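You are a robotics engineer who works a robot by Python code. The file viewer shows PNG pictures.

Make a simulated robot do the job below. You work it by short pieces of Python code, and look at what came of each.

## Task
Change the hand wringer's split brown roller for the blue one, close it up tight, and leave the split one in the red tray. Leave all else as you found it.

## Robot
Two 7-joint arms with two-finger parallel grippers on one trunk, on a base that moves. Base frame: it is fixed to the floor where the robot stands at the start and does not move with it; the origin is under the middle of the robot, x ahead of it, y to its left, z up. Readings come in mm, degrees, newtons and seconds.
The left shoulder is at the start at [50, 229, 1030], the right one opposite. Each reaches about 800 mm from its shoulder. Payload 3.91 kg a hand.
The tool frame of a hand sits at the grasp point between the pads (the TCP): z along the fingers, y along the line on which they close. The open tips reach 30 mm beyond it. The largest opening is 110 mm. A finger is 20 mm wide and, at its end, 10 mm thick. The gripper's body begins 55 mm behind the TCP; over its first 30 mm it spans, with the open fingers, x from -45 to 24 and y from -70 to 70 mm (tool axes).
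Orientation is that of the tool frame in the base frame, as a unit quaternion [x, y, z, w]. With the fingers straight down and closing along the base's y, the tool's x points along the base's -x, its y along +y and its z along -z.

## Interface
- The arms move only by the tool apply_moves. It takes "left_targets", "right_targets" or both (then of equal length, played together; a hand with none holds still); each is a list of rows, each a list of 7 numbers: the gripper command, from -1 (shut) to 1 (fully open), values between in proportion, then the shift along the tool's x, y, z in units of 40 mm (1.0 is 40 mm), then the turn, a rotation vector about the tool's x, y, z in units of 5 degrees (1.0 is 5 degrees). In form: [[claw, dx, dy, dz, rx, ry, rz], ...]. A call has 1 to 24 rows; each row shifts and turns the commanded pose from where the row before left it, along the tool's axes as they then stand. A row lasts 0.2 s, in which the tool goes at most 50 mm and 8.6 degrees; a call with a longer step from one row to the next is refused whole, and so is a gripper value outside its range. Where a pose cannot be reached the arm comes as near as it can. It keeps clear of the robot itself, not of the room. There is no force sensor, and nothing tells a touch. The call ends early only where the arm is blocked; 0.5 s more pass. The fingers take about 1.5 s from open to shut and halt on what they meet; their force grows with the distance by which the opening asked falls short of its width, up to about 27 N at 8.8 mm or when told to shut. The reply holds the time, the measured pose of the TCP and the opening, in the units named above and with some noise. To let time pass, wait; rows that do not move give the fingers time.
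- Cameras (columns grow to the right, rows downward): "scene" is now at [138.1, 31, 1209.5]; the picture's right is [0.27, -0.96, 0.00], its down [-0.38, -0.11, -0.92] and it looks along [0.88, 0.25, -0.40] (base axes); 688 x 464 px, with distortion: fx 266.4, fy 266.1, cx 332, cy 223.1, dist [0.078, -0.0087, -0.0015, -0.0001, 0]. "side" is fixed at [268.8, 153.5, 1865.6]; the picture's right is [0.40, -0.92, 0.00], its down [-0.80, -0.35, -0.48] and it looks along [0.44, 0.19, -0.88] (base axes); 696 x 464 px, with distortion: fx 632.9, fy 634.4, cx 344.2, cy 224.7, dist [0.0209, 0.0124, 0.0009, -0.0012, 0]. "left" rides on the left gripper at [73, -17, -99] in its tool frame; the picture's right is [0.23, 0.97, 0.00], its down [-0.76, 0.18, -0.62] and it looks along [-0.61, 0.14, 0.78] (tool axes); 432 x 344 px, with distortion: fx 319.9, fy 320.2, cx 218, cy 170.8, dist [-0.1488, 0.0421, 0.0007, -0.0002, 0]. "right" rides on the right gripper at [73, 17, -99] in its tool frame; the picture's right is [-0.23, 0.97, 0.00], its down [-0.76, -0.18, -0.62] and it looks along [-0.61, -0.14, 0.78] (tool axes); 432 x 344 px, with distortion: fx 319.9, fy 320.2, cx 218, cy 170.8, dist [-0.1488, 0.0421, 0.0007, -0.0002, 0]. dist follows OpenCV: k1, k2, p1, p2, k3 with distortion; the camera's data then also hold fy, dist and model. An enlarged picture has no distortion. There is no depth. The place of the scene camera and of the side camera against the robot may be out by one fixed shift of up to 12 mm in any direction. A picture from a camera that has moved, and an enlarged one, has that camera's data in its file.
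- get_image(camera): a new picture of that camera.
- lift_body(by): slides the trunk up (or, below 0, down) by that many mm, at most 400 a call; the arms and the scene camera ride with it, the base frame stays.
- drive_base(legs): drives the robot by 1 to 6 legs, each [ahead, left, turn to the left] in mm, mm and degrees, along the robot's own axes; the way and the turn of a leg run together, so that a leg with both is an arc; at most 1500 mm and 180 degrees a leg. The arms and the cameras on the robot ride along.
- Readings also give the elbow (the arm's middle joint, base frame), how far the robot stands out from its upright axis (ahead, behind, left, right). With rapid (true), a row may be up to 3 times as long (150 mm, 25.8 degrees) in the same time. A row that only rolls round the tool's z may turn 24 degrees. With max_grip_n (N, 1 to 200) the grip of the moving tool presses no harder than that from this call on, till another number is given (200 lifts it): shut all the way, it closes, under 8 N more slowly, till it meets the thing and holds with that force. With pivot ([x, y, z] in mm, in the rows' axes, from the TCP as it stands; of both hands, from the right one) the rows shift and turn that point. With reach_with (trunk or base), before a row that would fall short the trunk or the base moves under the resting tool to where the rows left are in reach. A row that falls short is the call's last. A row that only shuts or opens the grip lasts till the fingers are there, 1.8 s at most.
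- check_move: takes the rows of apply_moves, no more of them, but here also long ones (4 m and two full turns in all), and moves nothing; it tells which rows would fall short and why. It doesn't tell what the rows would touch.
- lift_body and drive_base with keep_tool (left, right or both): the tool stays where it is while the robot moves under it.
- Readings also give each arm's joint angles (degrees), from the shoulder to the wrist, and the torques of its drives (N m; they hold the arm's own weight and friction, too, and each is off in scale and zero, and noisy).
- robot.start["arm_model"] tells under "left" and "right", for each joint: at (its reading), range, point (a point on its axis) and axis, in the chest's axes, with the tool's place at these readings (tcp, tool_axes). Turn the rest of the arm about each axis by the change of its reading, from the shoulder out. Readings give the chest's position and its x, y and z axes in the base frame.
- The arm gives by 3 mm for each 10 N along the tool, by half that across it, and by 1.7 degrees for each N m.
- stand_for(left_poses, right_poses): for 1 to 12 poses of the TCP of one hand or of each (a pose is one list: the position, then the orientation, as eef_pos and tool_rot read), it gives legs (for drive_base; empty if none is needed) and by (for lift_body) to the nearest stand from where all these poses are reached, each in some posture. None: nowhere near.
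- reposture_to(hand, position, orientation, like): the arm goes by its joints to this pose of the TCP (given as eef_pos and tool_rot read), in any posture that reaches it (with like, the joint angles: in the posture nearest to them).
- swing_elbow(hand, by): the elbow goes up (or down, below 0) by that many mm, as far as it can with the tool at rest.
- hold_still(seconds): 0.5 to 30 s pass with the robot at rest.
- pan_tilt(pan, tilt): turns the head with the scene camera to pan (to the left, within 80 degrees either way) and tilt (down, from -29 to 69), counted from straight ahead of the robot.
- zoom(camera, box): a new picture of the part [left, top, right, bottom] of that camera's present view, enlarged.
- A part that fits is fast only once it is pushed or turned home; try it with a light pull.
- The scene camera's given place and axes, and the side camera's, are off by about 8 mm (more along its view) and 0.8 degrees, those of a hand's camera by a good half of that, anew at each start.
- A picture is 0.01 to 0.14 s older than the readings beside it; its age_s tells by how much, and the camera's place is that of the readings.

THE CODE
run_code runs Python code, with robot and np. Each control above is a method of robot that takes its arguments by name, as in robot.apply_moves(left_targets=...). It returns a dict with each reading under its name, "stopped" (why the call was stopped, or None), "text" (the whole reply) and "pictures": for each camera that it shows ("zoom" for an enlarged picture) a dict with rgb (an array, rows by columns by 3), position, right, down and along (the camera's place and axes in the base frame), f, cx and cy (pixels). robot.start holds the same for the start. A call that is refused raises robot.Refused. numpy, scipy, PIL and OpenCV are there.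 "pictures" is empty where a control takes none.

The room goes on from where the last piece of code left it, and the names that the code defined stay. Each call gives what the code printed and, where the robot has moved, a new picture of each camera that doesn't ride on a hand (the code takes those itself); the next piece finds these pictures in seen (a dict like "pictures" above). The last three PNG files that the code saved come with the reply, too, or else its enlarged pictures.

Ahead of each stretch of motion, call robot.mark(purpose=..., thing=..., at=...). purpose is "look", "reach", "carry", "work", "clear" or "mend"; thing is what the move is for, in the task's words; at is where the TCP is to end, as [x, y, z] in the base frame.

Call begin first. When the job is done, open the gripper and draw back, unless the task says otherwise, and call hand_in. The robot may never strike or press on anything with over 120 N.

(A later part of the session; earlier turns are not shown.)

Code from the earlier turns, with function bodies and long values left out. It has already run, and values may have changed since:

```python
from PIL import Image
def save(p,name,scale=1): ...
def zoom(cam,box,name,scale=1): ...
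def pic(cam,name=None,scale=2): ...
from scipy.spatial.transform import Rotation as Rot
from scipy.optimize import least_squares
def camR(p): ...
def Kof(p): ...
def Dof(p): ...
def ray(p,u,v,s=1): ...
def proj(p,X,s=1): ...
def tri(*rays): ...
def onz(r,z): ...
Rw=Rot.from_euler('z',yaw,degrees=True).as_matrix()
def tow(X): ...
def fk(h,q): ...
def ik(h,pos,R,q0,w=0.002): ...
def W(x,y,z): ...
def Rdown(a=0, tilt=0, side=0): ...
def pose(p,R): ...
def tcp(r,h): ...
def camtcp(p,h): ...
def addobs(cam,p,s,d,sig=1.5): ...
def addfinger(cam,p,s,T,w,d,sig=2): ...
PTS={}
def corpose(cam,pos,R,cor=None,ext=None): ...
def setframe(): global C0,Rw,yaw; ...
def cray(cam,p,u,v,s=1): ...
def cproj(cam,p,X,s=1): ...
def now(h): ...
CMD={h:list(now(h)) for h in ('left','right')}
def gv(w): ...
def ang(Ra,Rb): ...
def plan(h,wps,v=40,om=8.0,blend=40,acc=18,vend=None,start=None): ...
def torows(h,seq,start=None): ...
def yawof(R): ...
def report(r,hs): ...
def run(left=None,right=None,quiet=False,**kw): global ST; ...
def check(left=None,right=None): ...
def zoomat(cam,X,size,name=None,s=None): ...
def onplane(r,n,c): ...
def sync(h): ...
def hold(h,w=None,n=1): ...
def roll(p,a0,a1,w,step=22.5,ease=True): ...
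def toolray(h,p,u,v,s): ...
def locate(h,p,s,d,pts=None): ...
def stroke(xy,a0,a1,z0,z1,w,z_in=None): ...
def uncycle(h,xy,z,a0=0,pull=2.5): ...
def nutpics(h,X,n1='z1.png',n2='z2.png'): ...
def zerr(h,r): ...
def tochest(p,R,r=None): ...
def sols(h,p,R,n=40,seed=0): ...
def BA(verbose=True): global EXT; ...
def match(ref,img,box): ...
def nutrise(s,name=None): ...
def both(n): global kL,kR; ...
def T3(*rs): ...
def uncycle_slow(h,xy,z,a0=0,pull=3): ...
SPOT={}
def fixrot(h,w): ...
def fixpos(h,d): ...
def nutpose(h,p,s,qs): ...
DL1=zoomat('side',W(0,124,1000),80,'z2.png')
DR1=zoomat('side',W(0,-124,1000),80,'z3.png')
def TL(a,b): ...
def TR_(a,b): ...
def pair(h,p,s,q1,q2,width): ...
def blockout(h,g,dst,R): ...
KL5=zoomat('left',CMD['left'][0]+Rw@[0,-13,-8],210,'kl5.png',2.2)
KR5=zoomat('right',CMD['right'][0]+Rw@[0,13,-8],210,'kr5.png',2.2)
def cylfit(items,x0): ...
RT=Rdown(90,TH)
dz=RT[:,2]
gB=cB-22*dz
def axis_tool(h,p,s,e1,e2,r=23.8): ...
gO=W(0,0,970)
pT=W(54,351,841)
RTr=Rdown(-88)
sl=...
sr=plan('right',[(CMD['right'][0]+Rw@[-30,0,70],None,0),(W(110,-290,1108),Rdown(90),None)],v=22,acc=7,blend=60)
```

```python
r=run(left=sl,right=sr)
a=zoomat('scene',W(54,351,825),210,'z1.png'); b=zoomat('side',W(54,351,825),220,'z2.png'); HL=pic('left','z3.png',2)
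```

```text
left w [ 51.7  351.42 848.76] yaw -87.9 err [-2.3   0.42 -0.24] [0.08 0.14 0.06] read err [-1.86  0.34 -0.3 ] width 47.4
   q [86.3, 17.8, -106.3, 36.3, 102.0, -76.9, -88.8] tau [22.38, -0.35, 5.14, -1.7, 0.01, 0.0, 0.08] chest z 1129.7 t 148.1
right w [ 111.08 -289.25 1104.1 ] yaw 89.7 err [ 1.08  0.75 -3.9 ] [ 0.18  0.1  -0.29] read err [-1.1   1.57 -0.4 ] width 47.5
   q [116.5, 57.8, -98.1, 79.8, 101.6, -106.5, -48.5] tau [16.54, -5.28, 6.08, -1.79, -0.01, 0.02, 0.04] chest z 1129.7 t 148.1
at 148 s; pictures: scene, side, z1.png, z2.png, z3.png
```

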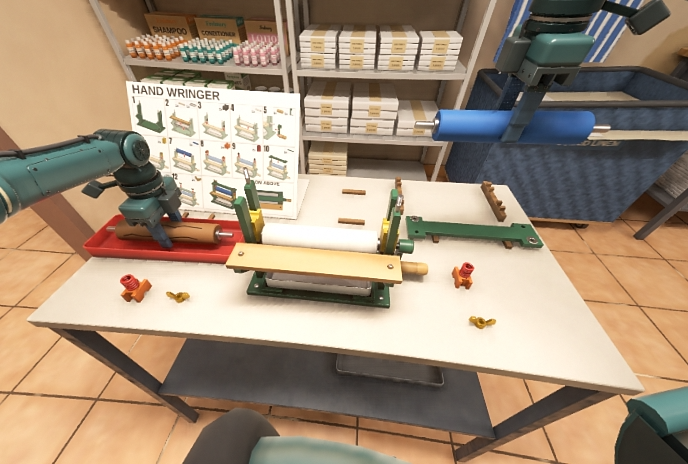

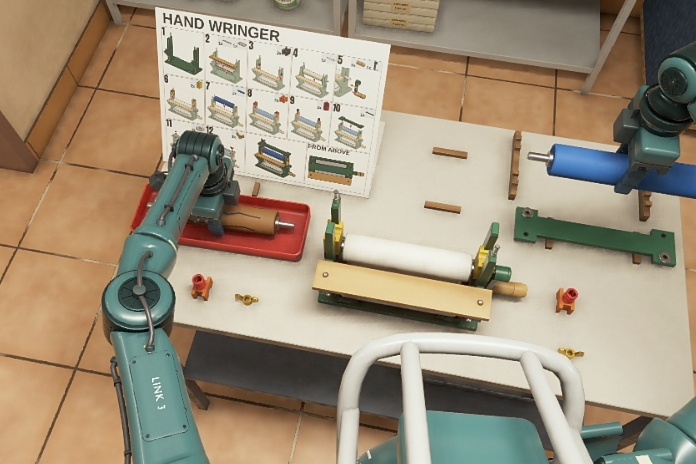

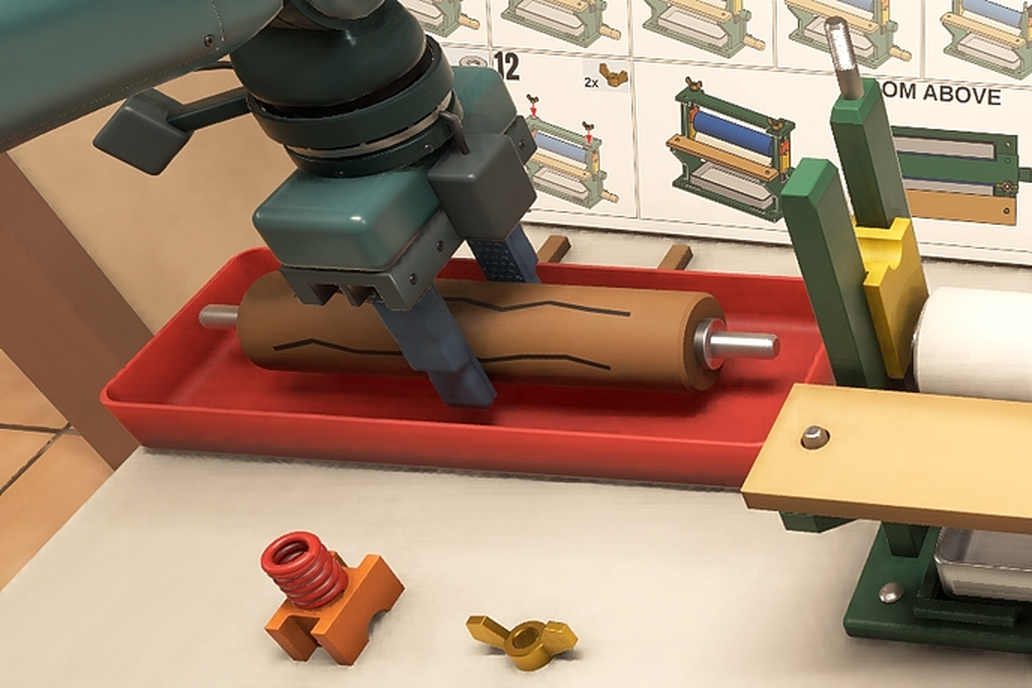

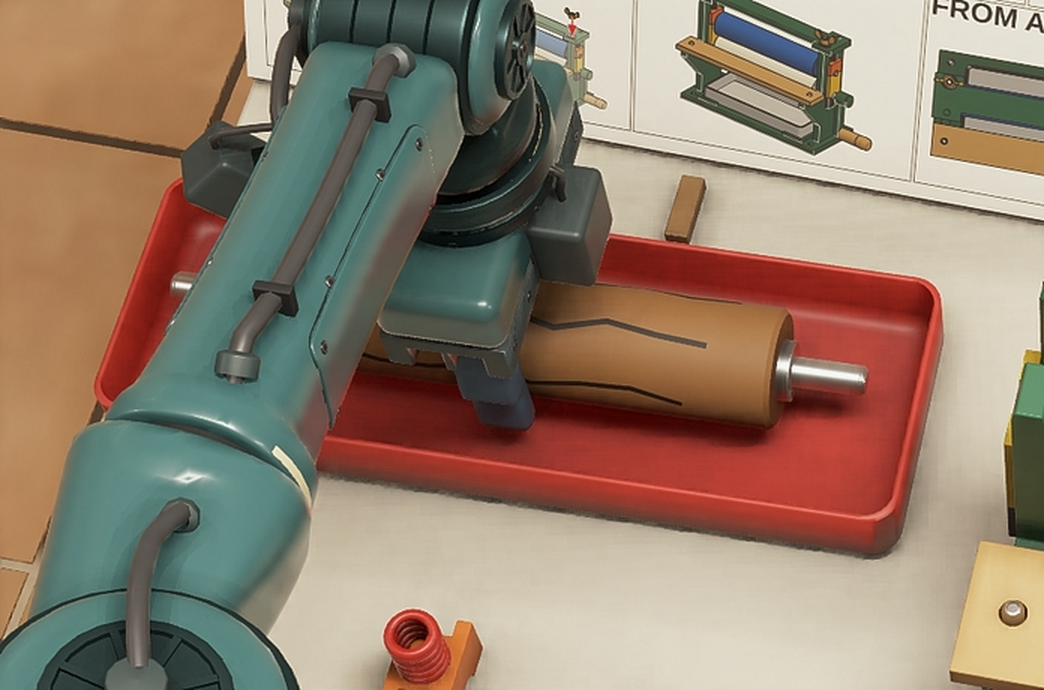

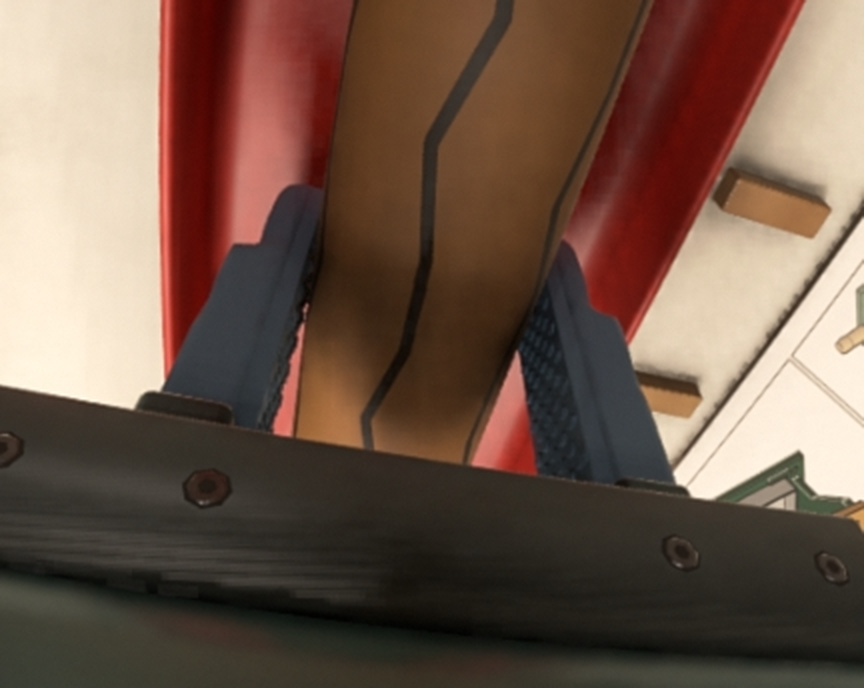

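```python
r=run(left=[(pT+[0,0,d],RTr,0) for d in (5,2.5,0.5,-0.7)])
print(r['left_joint torques'])
YL=zoomat('side',W(0,118,960),80,'z1.png'); YR=zoomat('side',W(0,-118,960),80,'z2.png'); a=zoomat('scene',W(54,351,825),210,'z3.png')
```

```text
left w [ 52.44 351.34 840.59] yaw -87.8 err [-1.56  0.34  0.29] [0.14 0.11 0.17] read err [-1.42 -0.98  1.1 ] width 47.4
   q [85.3, 17.3, -106.1, 35.1, 101.7, -76.3, -89.3] tau [21.56, 0.38, 5.14, -1.39, 0.16, 0.02, -0.02] chest z 1129.7 t 149.4
[21.56, 0.38, 5.14, -1.39, 0.16, 0.02, -0.02]
at 149 s; pictures: scene, side, z1.png, z2.png, z3.png
```

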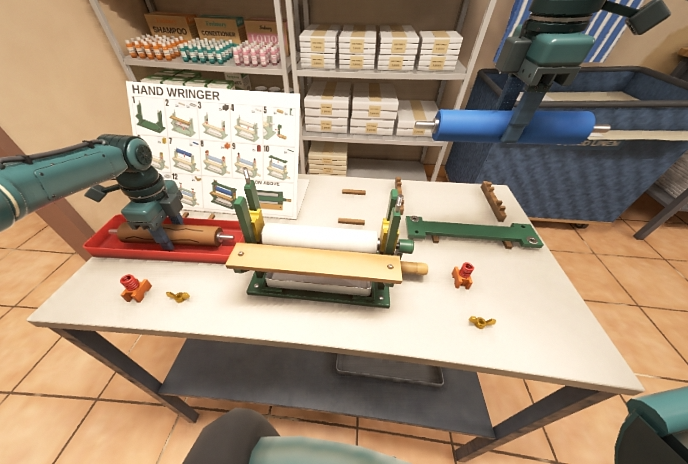

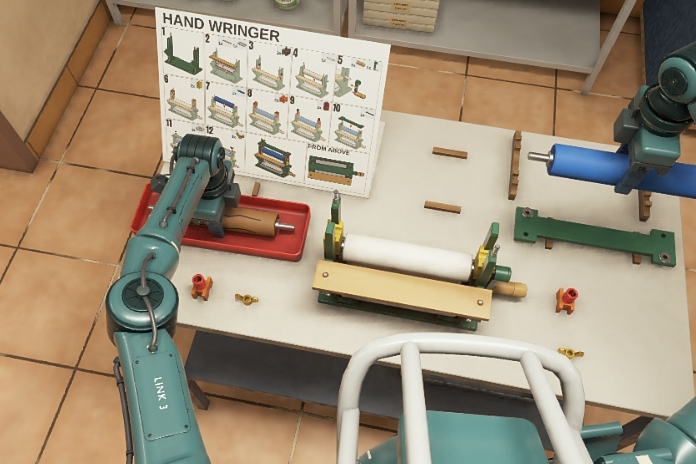

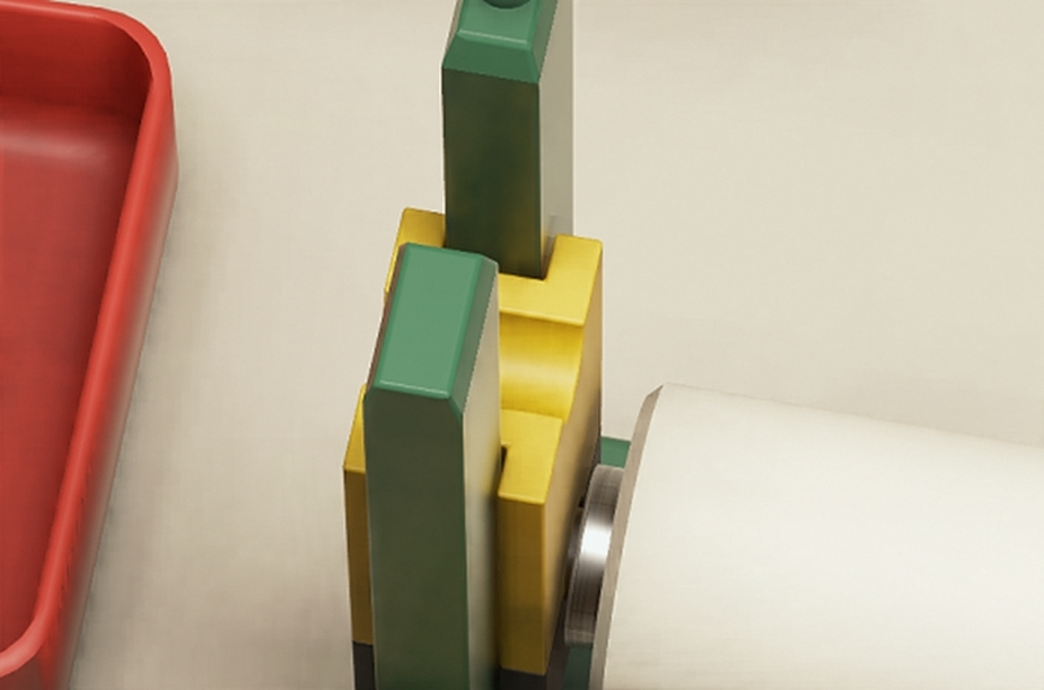

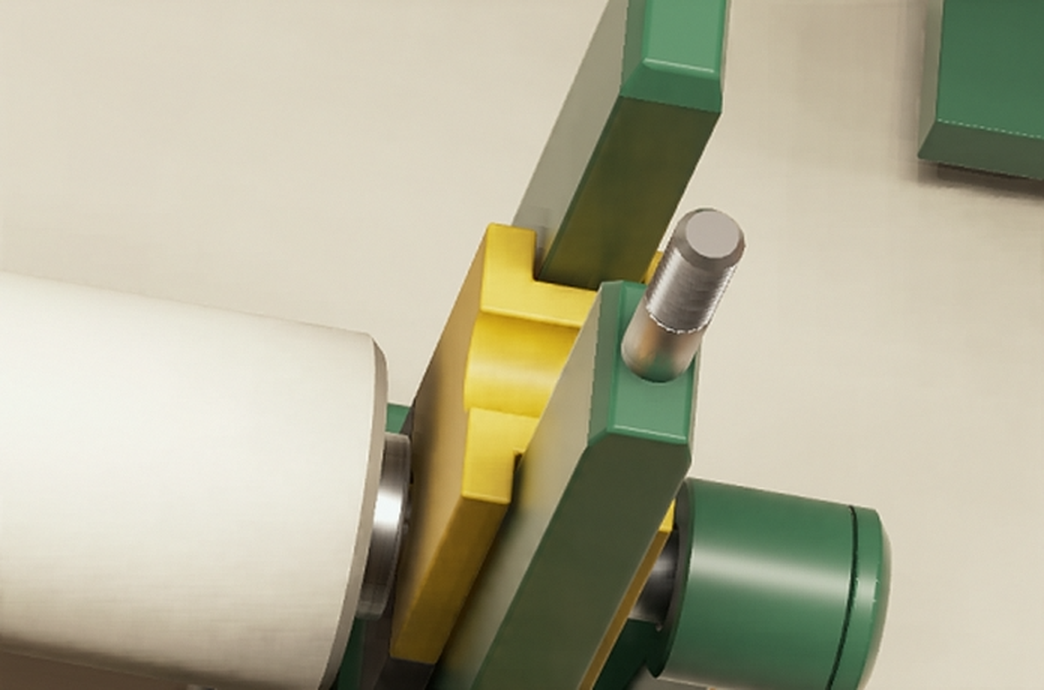

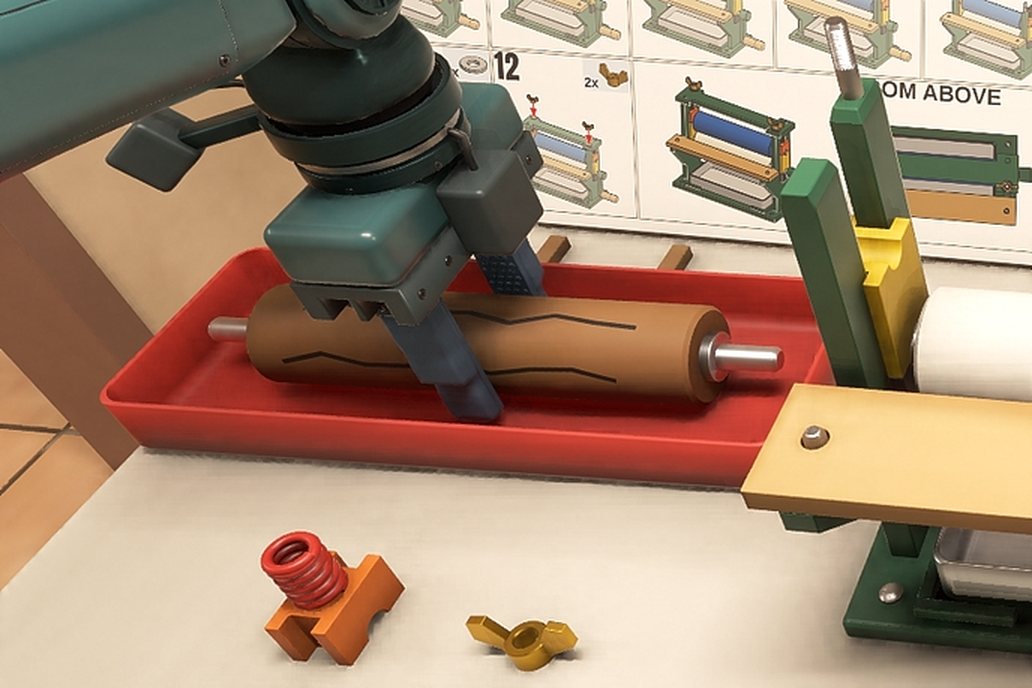

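```python
robot.mark(purpose='clear',thing='split brown roller',at=list(pT+[0,0,80]))
r=run(left=[(pT+[0,0,-2.2],RTr,0)]*2+[(pT+[0,0,-2.2],RTr,62)],quiet=True)
pb=SPOT['blkL'][0]+Rw@[1.9,0,0.1]   # same spot in the re-tracked frame
SPOT['blkL']=(pb,SPOT['blkL'][1])
sl=plan('left',[(pT+[0,0,95],None,62),(pb+[0,0,100],Rdown(-90),50),(pb+[0,0,62],None,48)],v=30,acc=10,blend=40)
sr=plan('right',[(W(0,0,1110),Rdown(90),0),(W(0,0,1048),None,None)],v=36,acc=9,blend=35,vend=5)
print(np.array([tow(s[0]) for s in sr])); check(left=sl,right=sr)
robot.mark(purpose='carry',thing='blue roller',at=list(W(0,0,978)))
r=run(left=sl,right=sr)
E1=zoomat('side',W(0,118,1015),80,'e1.png',1.2); E2=zoomat('side',W(0,-118,1015),80,'e2.png',1.2)
E3=zoomat('scene',W(0,118,1015),90,'e3.png',1.2); E4=zoomat('scene',W(0,-118,1015),90,'e4.png',1.2)
def side2(a,b,out):
    A,B=Image.open(a),Image.open(b); im=Image.new('RGB',(1700,max(A.height,B.height))); im.paste(A,(0,0)); im.paste(B,(850,0)); im.save(out)
side2('e1.png','e2.png','z1.png'); side2('e3.png','e4.png','z2.png'); HR=pic('right','z3.png',2.5)
```

```text
[[ 107.02 -282.13 1108.05]
 [ 101.11 -266.57 1108.16]
 [  92.29 -243.32 1108.32]
 [  80.72 -212.82 1108.53]
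 [  68.52 -180.64 1108.75]
 [  56.31 -148.46 1108.98]
 [  44.11 -116.28 1109.2 ]
 [  31.9   -84.1  1109.42]
 [  19.69  -51.92 1109.64]
 [   8.53  -22.48 1109.4 ]
 [   2.18   -5.75 1100.42]
 [   0.09   -0.23 1084.3 ]
 [   0.      0.   1067.43]
 [   0.      0.   1055.25]
 [   0.      0.   1048.  ]]
every row is in reach
left w [-84.1  368.2  896.62] yaw -89.9 err [-1.    0.2  -1.08] [-0.03  0.05  0.11] read err [-1.21 -0.17 -1.4 ] width 48.3
   q [99.5, 49.3, -111.8, 87.5, 97.1, -75.8, -72.3] tau [13.46, -1.35, 6.5, -1.04, -0.02, 0.04, 0.08] chest z 1130.1 t 154.7
right w [  -0.26    3.29 1046.  ] yaw 89.7 err [-0.26  3.29 -2.  ] [ 0.22 -0.07 -0.29] read err [ 0.21  4.34 -0.9 ] width 47.5
   q [109.9, 24.1, -97.7, 88.7, 108.1, -90.8, -7.6] tau [18.06, -0.81, 6.41, -2.52, -0.11, 0.1, 0.12] chest z 1130.1 t 154.7
at 155 s; pictures: scene, side, z1.png, z2.png, z3.png
```

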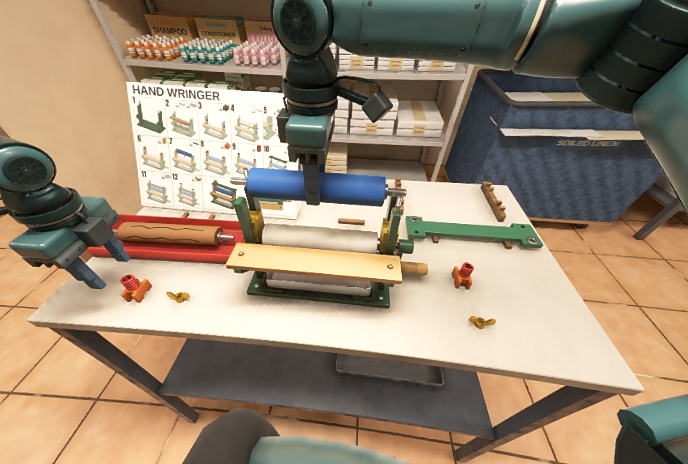

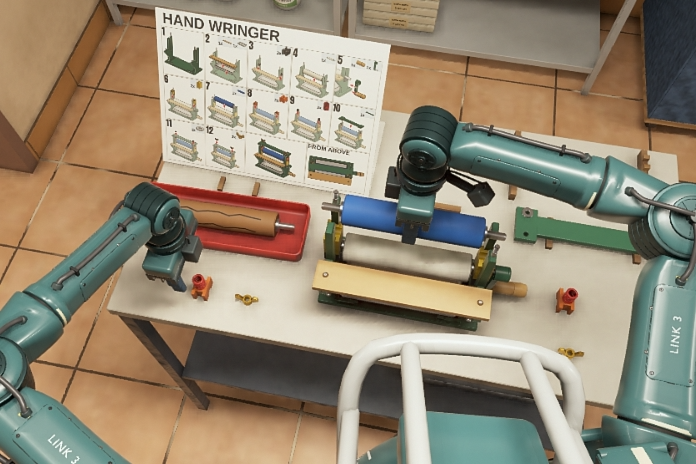

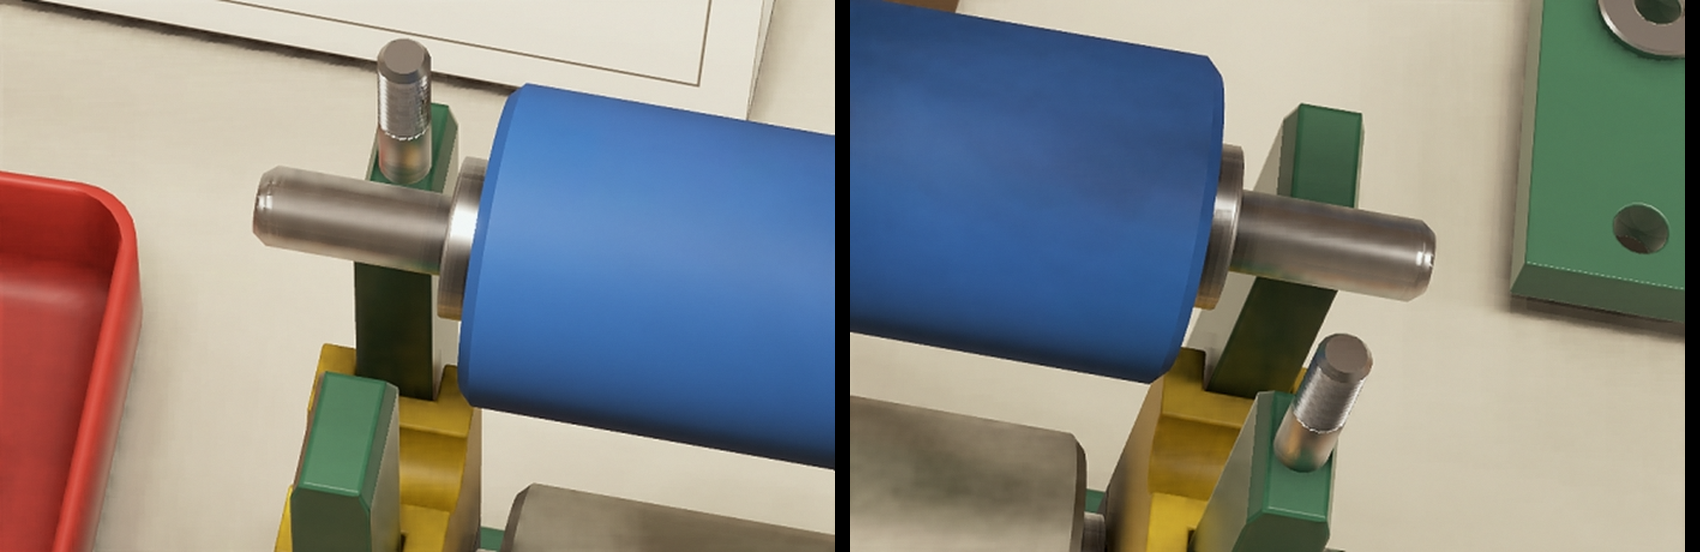

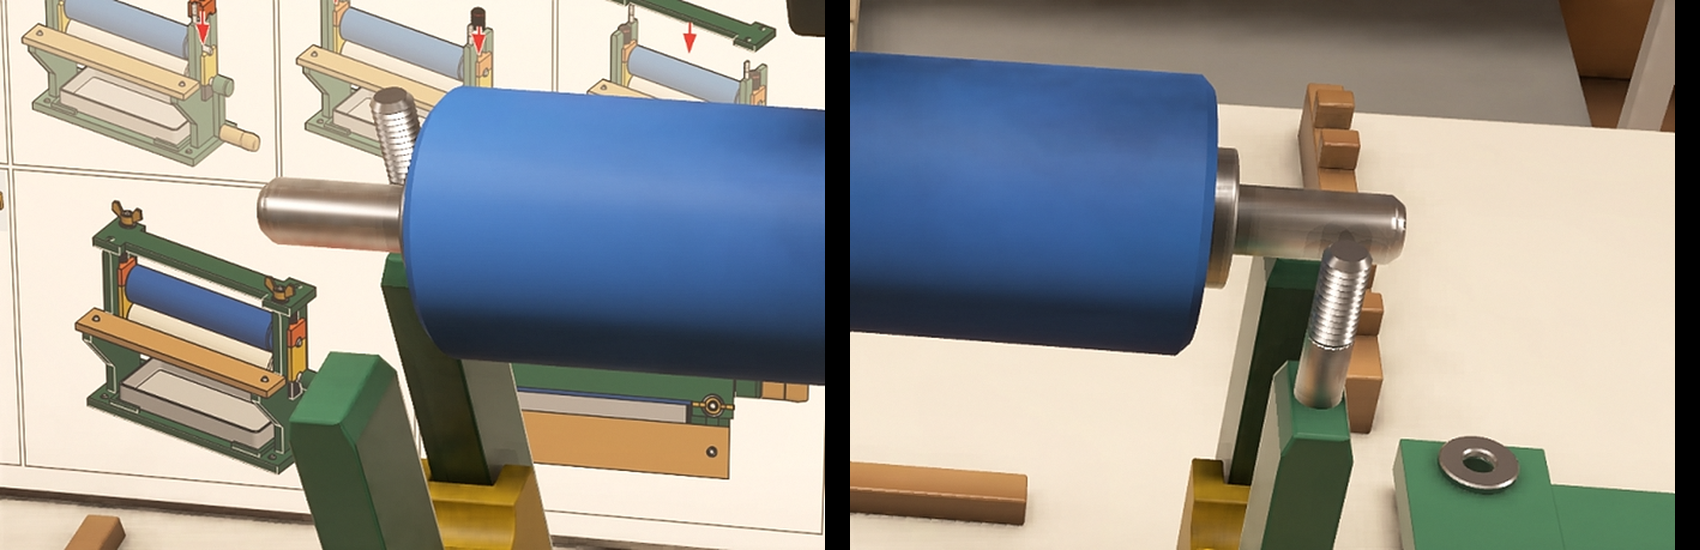

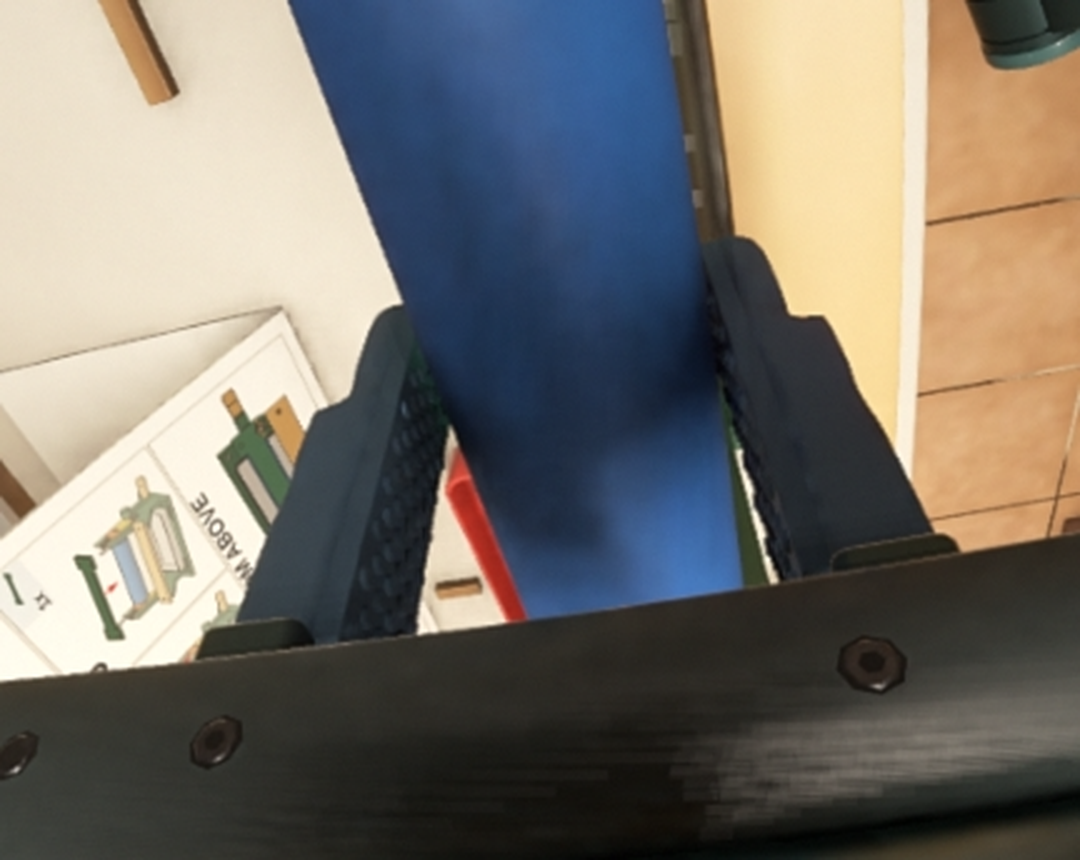

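```python
def rel(ps,pc,s,qs,qc,ref,rs,rc):
    """triangulate with each camera's ray shifted so that a known point fits exactly"""
    out=[]
    for cam,p,q,r_ in (('side',ps,qs,rs),('scene',pc,qc,rc)):
        o,d=cray(cam,p,*r_,s); e=(ref-o)-d*((ref-o)@d); o2,d2=cray(cam,p,*q,s); out.append((o2+e,d2))
    X,e=tri(*out); print(tow(X),np.round(e,2)); return tow(X)
aL=rel(E1,E3,1.2,(271,205.5),(276,211),PTS['studL'],(403,56),(390,96))
aR=rel(E2,E4,1.2,(568.5,260),(543,229.5),PTS['studR'],(497,353),(497,253))
c=(aL+aR)/2; v=aL-aR; print(c,'yaw',np.degrees(np.arctan2(-v[0],v[1])),'roll',np.degrees(np.arctan2(v[2],v[1])))
axis_tool('right',HR,2.5,[(289,0),(402,305),(526,618)],[(663,0),(697,235),(742,585)])
for p,qs in [(YL,[(583,325),(561,419),(545,504),(602,240)]),(YR,[(481,310),(470,407),(463,496),(490,224)])]:
    print([tow(onz(cray('side',p,*q,1.5),956)) for q in qs])
```

```text
[   0.47  140.36 1027.62] [0.09 0.09]
[   0.28 -136.23 1027.2 ] [0.27 0.27]
[   0.38    2.06 1027.41] yaw -0.04113984024144124 roll 0.08859873865659458
right y -0.09 z 19.18 yaw -0.16 pitch 0.50 [-0.1   0.16 -0.06  0.08 -0.11  0.03]
[array([  6.84, 112.47, 956.  ]), array([ -6.73, 112.58, 956.  ]), array([-18.76, 112.21, 956.  ]), array([ 19.24, 112.47, 956.  ])]
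[array([   6.83, -112.43,  956.  ]), array([  -6.64, -112.29,  956.  ]), array([ -18.78, -112.53,  956.  ]), array([  18.9 , -112.46,  956.  ])]
at 155 s; pictures: none, as the robot has not moved
```

```python
pS=W(-0.35,-2.06,974.8)
sr=plan('right',[(pS+[0,0,55],Rdown(90),0),(pS+[0,0,5],None,None)],v=14,acc=8,blend=8,vend=3)+[(pS+[0,0,d],Rdown(90),0) for d in (2.5,1,0)]
r=run(right=sr)
E1=zoomat('side',W(0,118,960),80,'e1.png',1.2); E2=zoomat('side',W(0,-118,960),80,'e2.png',1.2)
E3=zoomat('scene',W(0,118,960),90,'e3.png',1.2); E4=zoomat('scene',W(0,-118,960),90,'e4.png',1.2)
side2('e1.png','e2.png','z1.png'); side2('e3.png','e4.png','z2.png')
```

```text
right w [  0.77  -2.23 974.89] yaw 89.8 err [ 1.12 -0.17  0.09] [ 0.01 -0.26 -0.25] read err [-0.76  2.59  1.1 ] width 47.5
   q [104.4, 25.1, -102.5, 92.5, 102.6, -83.3, -6.0] tau [15.08, -1.9, 4.19, -0.98, 0.18, 0.21, 0.13] chest z 1129.2 t 156.9
at 157 s; pictures: scene, side, e4.png, z1.png, z2.png
```

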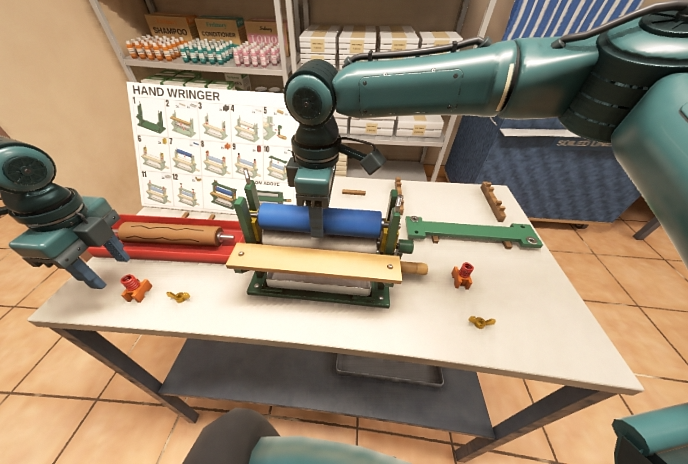

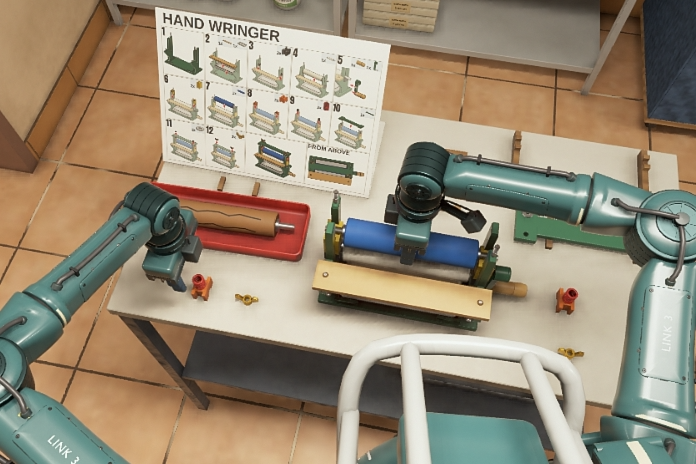

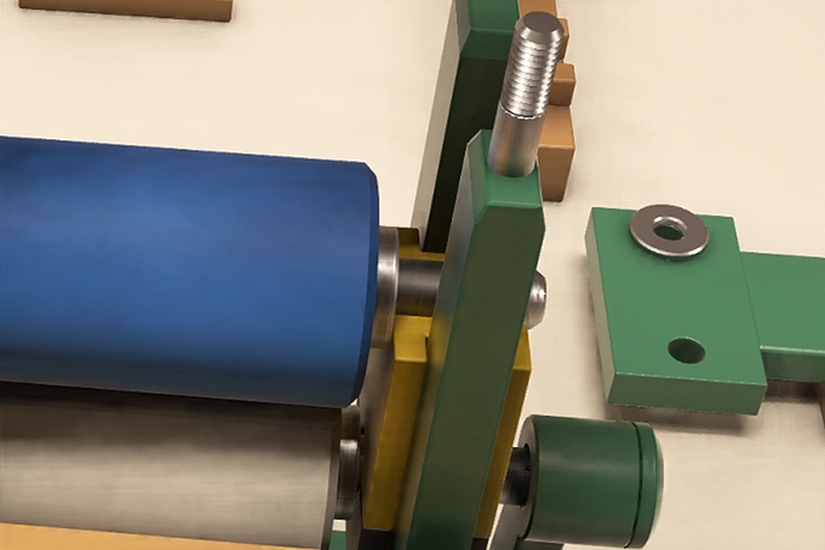

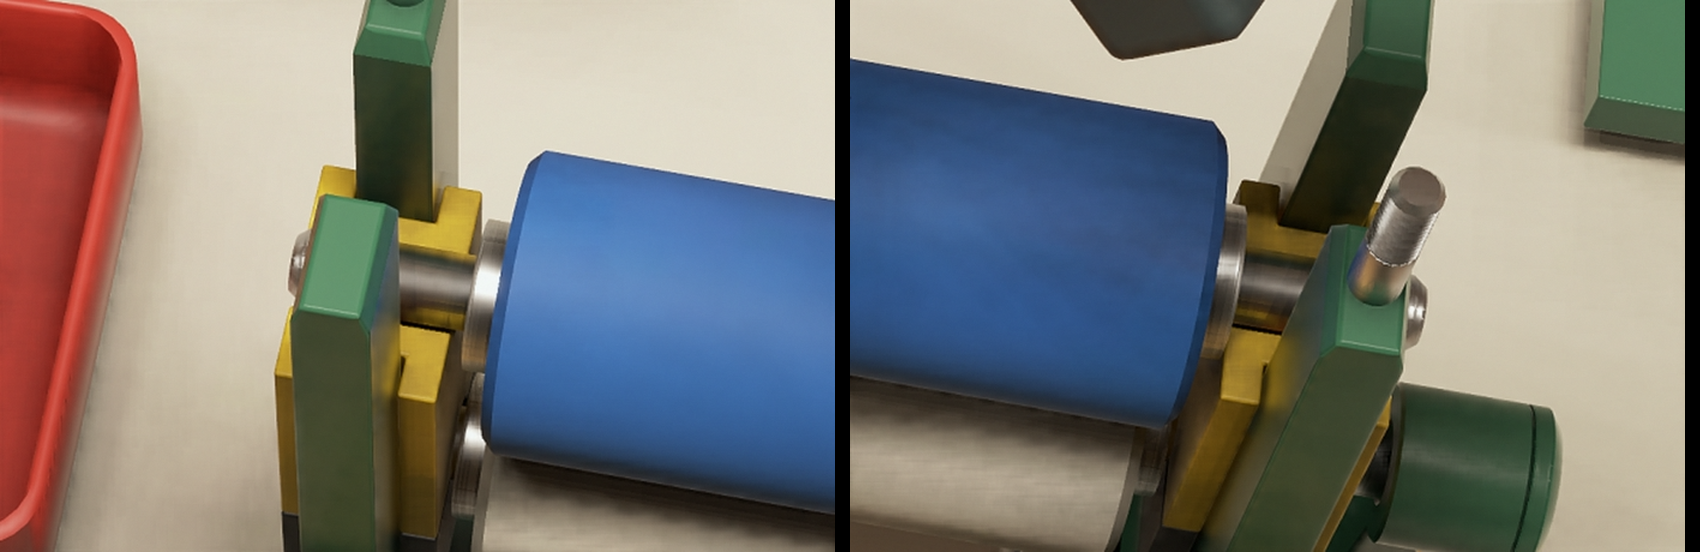

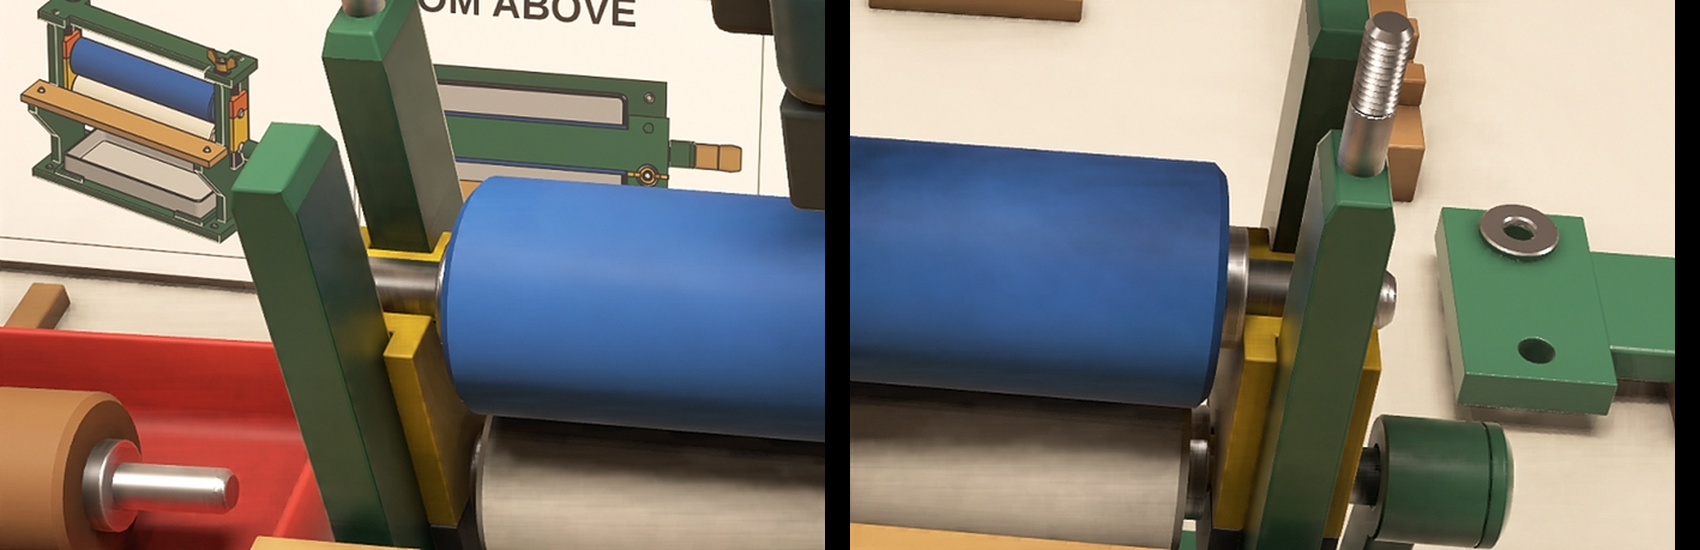

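```python
for p,q,s in [(E1,(547,151),1.2),(DL1,(722,369),1.5),(E2,(362,121),1.2),(DR1,(323,302),1.5)]: print(tow(onz(cray('side',p,*q,s),968)))
```

```text
[ 21.75 102.6  968.  ]
[ 19.9  104.01 968.  ]
[  21.41 -105.39  968.  ]
[  20.09 -104.04  968.  ]
at 157 s; pictures: none, as the robot has not moved
```

```python
pS2=pS+Rw@[-1.0,1.6,0]
r=run(right=[((pS+pS2)/2+[0,0,1],Rdown(90),0),(pS2+[0,0,1],Rdown(90),0),(pS2,Rdown(90),0),(pS2,Rdown(90),0)],quiet=True)
robot.mark(purpose='clear',thing='blue roller',at=list(pS2+[0,0,100]))
r=run(right=hold('right',62))
E1=zoomat('side',W(0,118,960),80,'e1.png',1.2); E2=zoomat('side',W(0,-118,960),80,'e2.png',1.2)
side2('e1.png','e2.png','z1.png')
KLt=zoomat('left',SPOT['blkL'][0]+Rw@[0,-13,-8],200,'z2.png',2.2)
```

```text
right w [ -0.95   1.26 972.55] yaw 89.7 err [ 0.4   1.72 -2.25] [ 0.04  0.   -0.28] read err [-1.45  3.6  -1.9 ] width 61.5
   q [104.0, 24.7, -102.5, 92.4, 102.5, -83.1, -5.7] tau [15.44, -0.66, 4.52, -1.76, 0.0, 0.03, 0.04] chest z 1128.9 t 158.8
at 159 s; pictures: scene, side, e2.png, z1.png, z2.png
```

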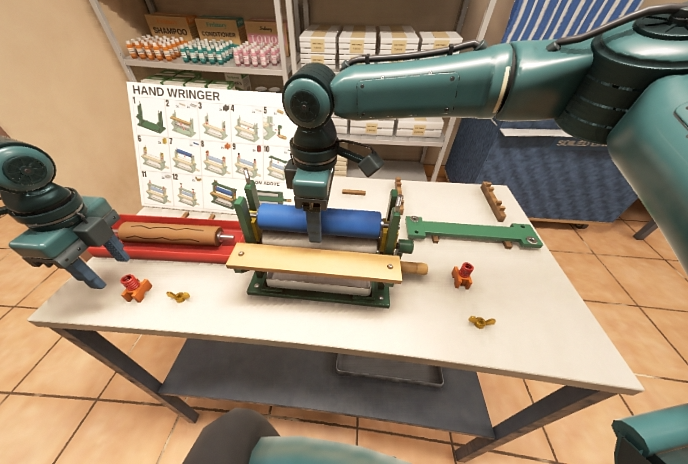

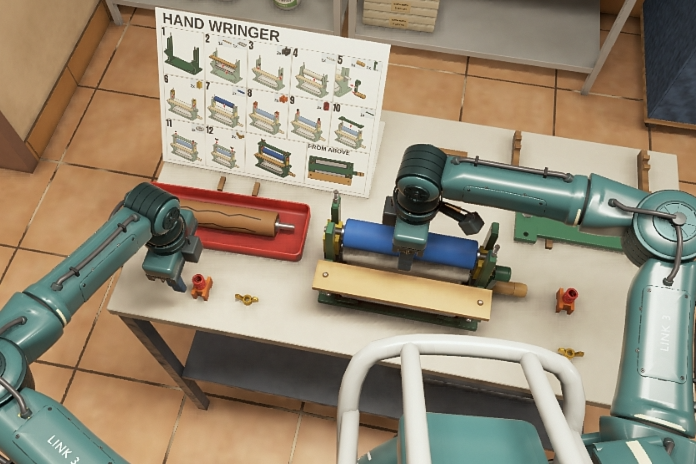

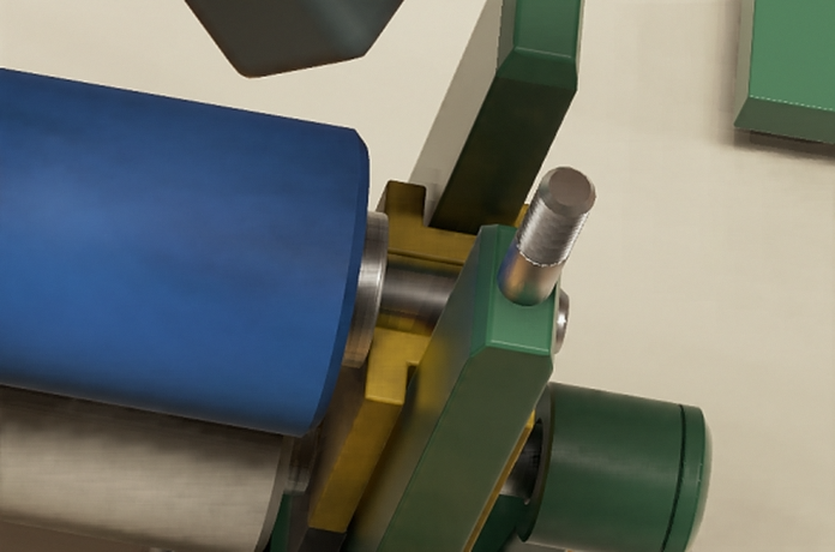

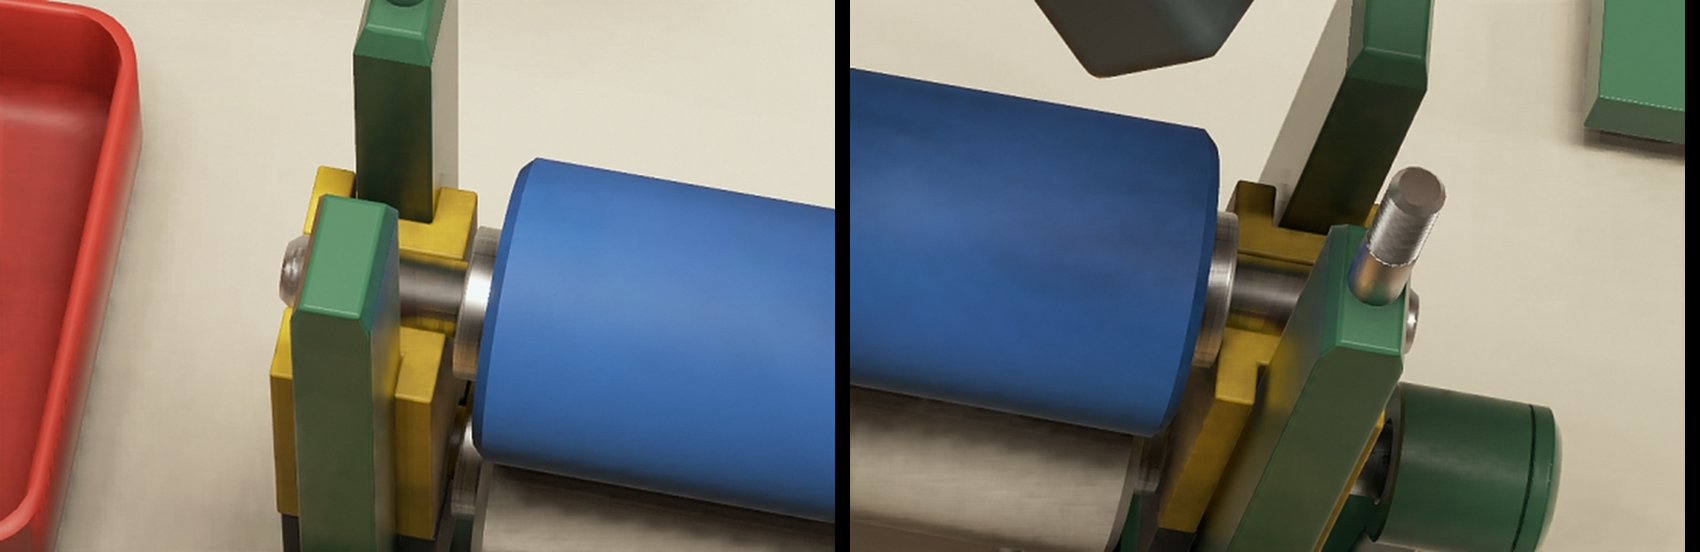

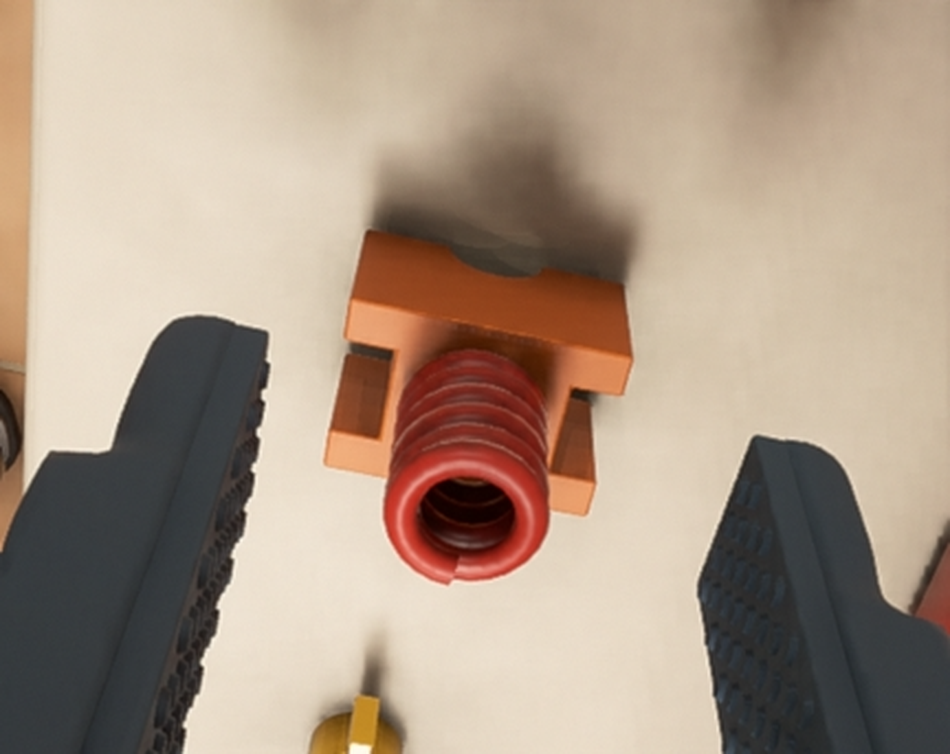

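```python
for p,q,s in [(E1,(538,158),1.2),(E2,(354,129),1.2)]: print(tow(onz(cray('side',p,*q,s),968)))
BM={'o-':(12.6,-18.9,0),'o+':(12.6,18.9,0),'f-':(6.85,-18.9,0),'f+':(6.85,18.9,0),'i-':(-12.6,-18.9,0),'i+':(-12.6,18.9,0),'g-':(-6.85,-18.9,0),'g+':(-6.85,18.9,0),'b-':(12.6,-18.9,23.8),'b+':(12.6,18.9,23.8)}
def fitpose(h,p,s,d,model,x0,free=(0,1,2,5)):
    rs={k:toolray(h,p,*q,s) for k,q in d.items()}; x0=np.array(x0,float); free=list(free)
    def f(y):
        x=x0.copy(); x[free]=y; R=Rot.from_rotvec(np.radians(x[3:])).as_matrix()
        return np.concatenate([np.cross(x[:3]+R@np.array(model[k])-o,v) for k,(o,v) in rs.items()])
    s_=least_squares(f,x0[free]); x=x0.copy(); x[free]=s_.x; print(h,'pose in tool',x,'rms %.2f'%np.sqrt(np.mean(s_.fun**2)*1.5)); return x
bl=fitpose('left',KLt,2.2,{'o-':(350,296),'o+':(634,357),'f-':(344,337),'f+':(624,395),'i-':(323,465),'i+':(585,516),'g-':(328,430),'g+':(595,482),'b-':(366,229),'b+':(626,285)},BM,[-17,0,75,0,0,0])
fitpose('left',KL5,2.2,{'o-':(321,267),'o+':(690,332),'f-':(314,310),'f+':(675,376),'i-':(293,451),'i+':(628,505),'b-':(348,148),'b+':(675,211)},BM,[-17,0,13,0,0,0])
fitpose('right',KR5,2.2,{'o-':(281,327),'o+':(669,256),'f-':(298,370),'f+':(676,303),'i-':(346,507),'i+':(697,449),'b-':(298,197),'b+':(640,131)},BM,[-17,0,13,0,0,0])
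pbR=SPOT['blkR'][0]
sr=plan('right',[(pS2+[0,0,135],Rdown(90),62),(W(12,-300,1100),None,52),(pbR+[0,0,130],None,48),(pbR+[0,0,62],None,None)],v=44,acc=14,blend=45)
print(np.array([tow(s[0]) for s in sr])); check(right=sr)
robot.mark(purpose='reach',thing='orange bearing blocks with springs',at=list(pbR))
r=run(right=sr)
KRt=zoomat('right',pbR+Rw@[0,13,-8],200,'z2.png',2.2)
```

```text
[ 20.25 103.74 968.  ]
[  19.8  -104.31  968.  ]
left pose in tool [-17.63   0.11  73.64   0.     0.    -0.28] rms 0.16
left pose in tool [-17.89  -0.01  11.84   0.     0.    -0.54] rms 0.13
right pose in tool [-17.64  -0.2   12.15   0.     0.     0.08] rms 0.11
[[  -1.35   -0.46  988.17]
 [  -1.35   -0.46 1014.69]
 [  -1.35   -0.46 1053.87]
 [  -1.1    -6.04 1090.75]
 [   0.02  -31.15 1107.44]
 [   1.86  -72.38 1107.45]
 [   3.75 -114.97 1106.05]
 [   5.65 -157.56 1104.66]
 [   7.55 -200.15 1103.27]
 [   9.45 -242.74 1101.87]
 [  11.23 -280.62 1095.56]
 [  12.59 -300.59 1070.56]
 [  13.58 -305.25 1029.59]
 [  14.48 -308.27  988.23]
 [  14.92 -309.74  953.87]
 [  15.   -310.    927.37]
 [  15.   -310.    908.74]
 [  15.   -310.    898.  ]]
every row is in reach
right w [  15.64 -308.57  896.26] yaw 89.8 err [ 0.64  1.43 -1.74] [ 0.06  0.05 -0.18] read err [-0.91  2.71 -1.1 ] width 47.9
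   q [101.7, 77.3, -111.0, 112.2, 88.8, -80.1, -36.8] tau [8.87, -3.65, 4.74, -0.6, 0.05, 0.06, 0.06] chest z 1130.0 t 163.1
at 163 s; pictures: scene, side, z2.png
```

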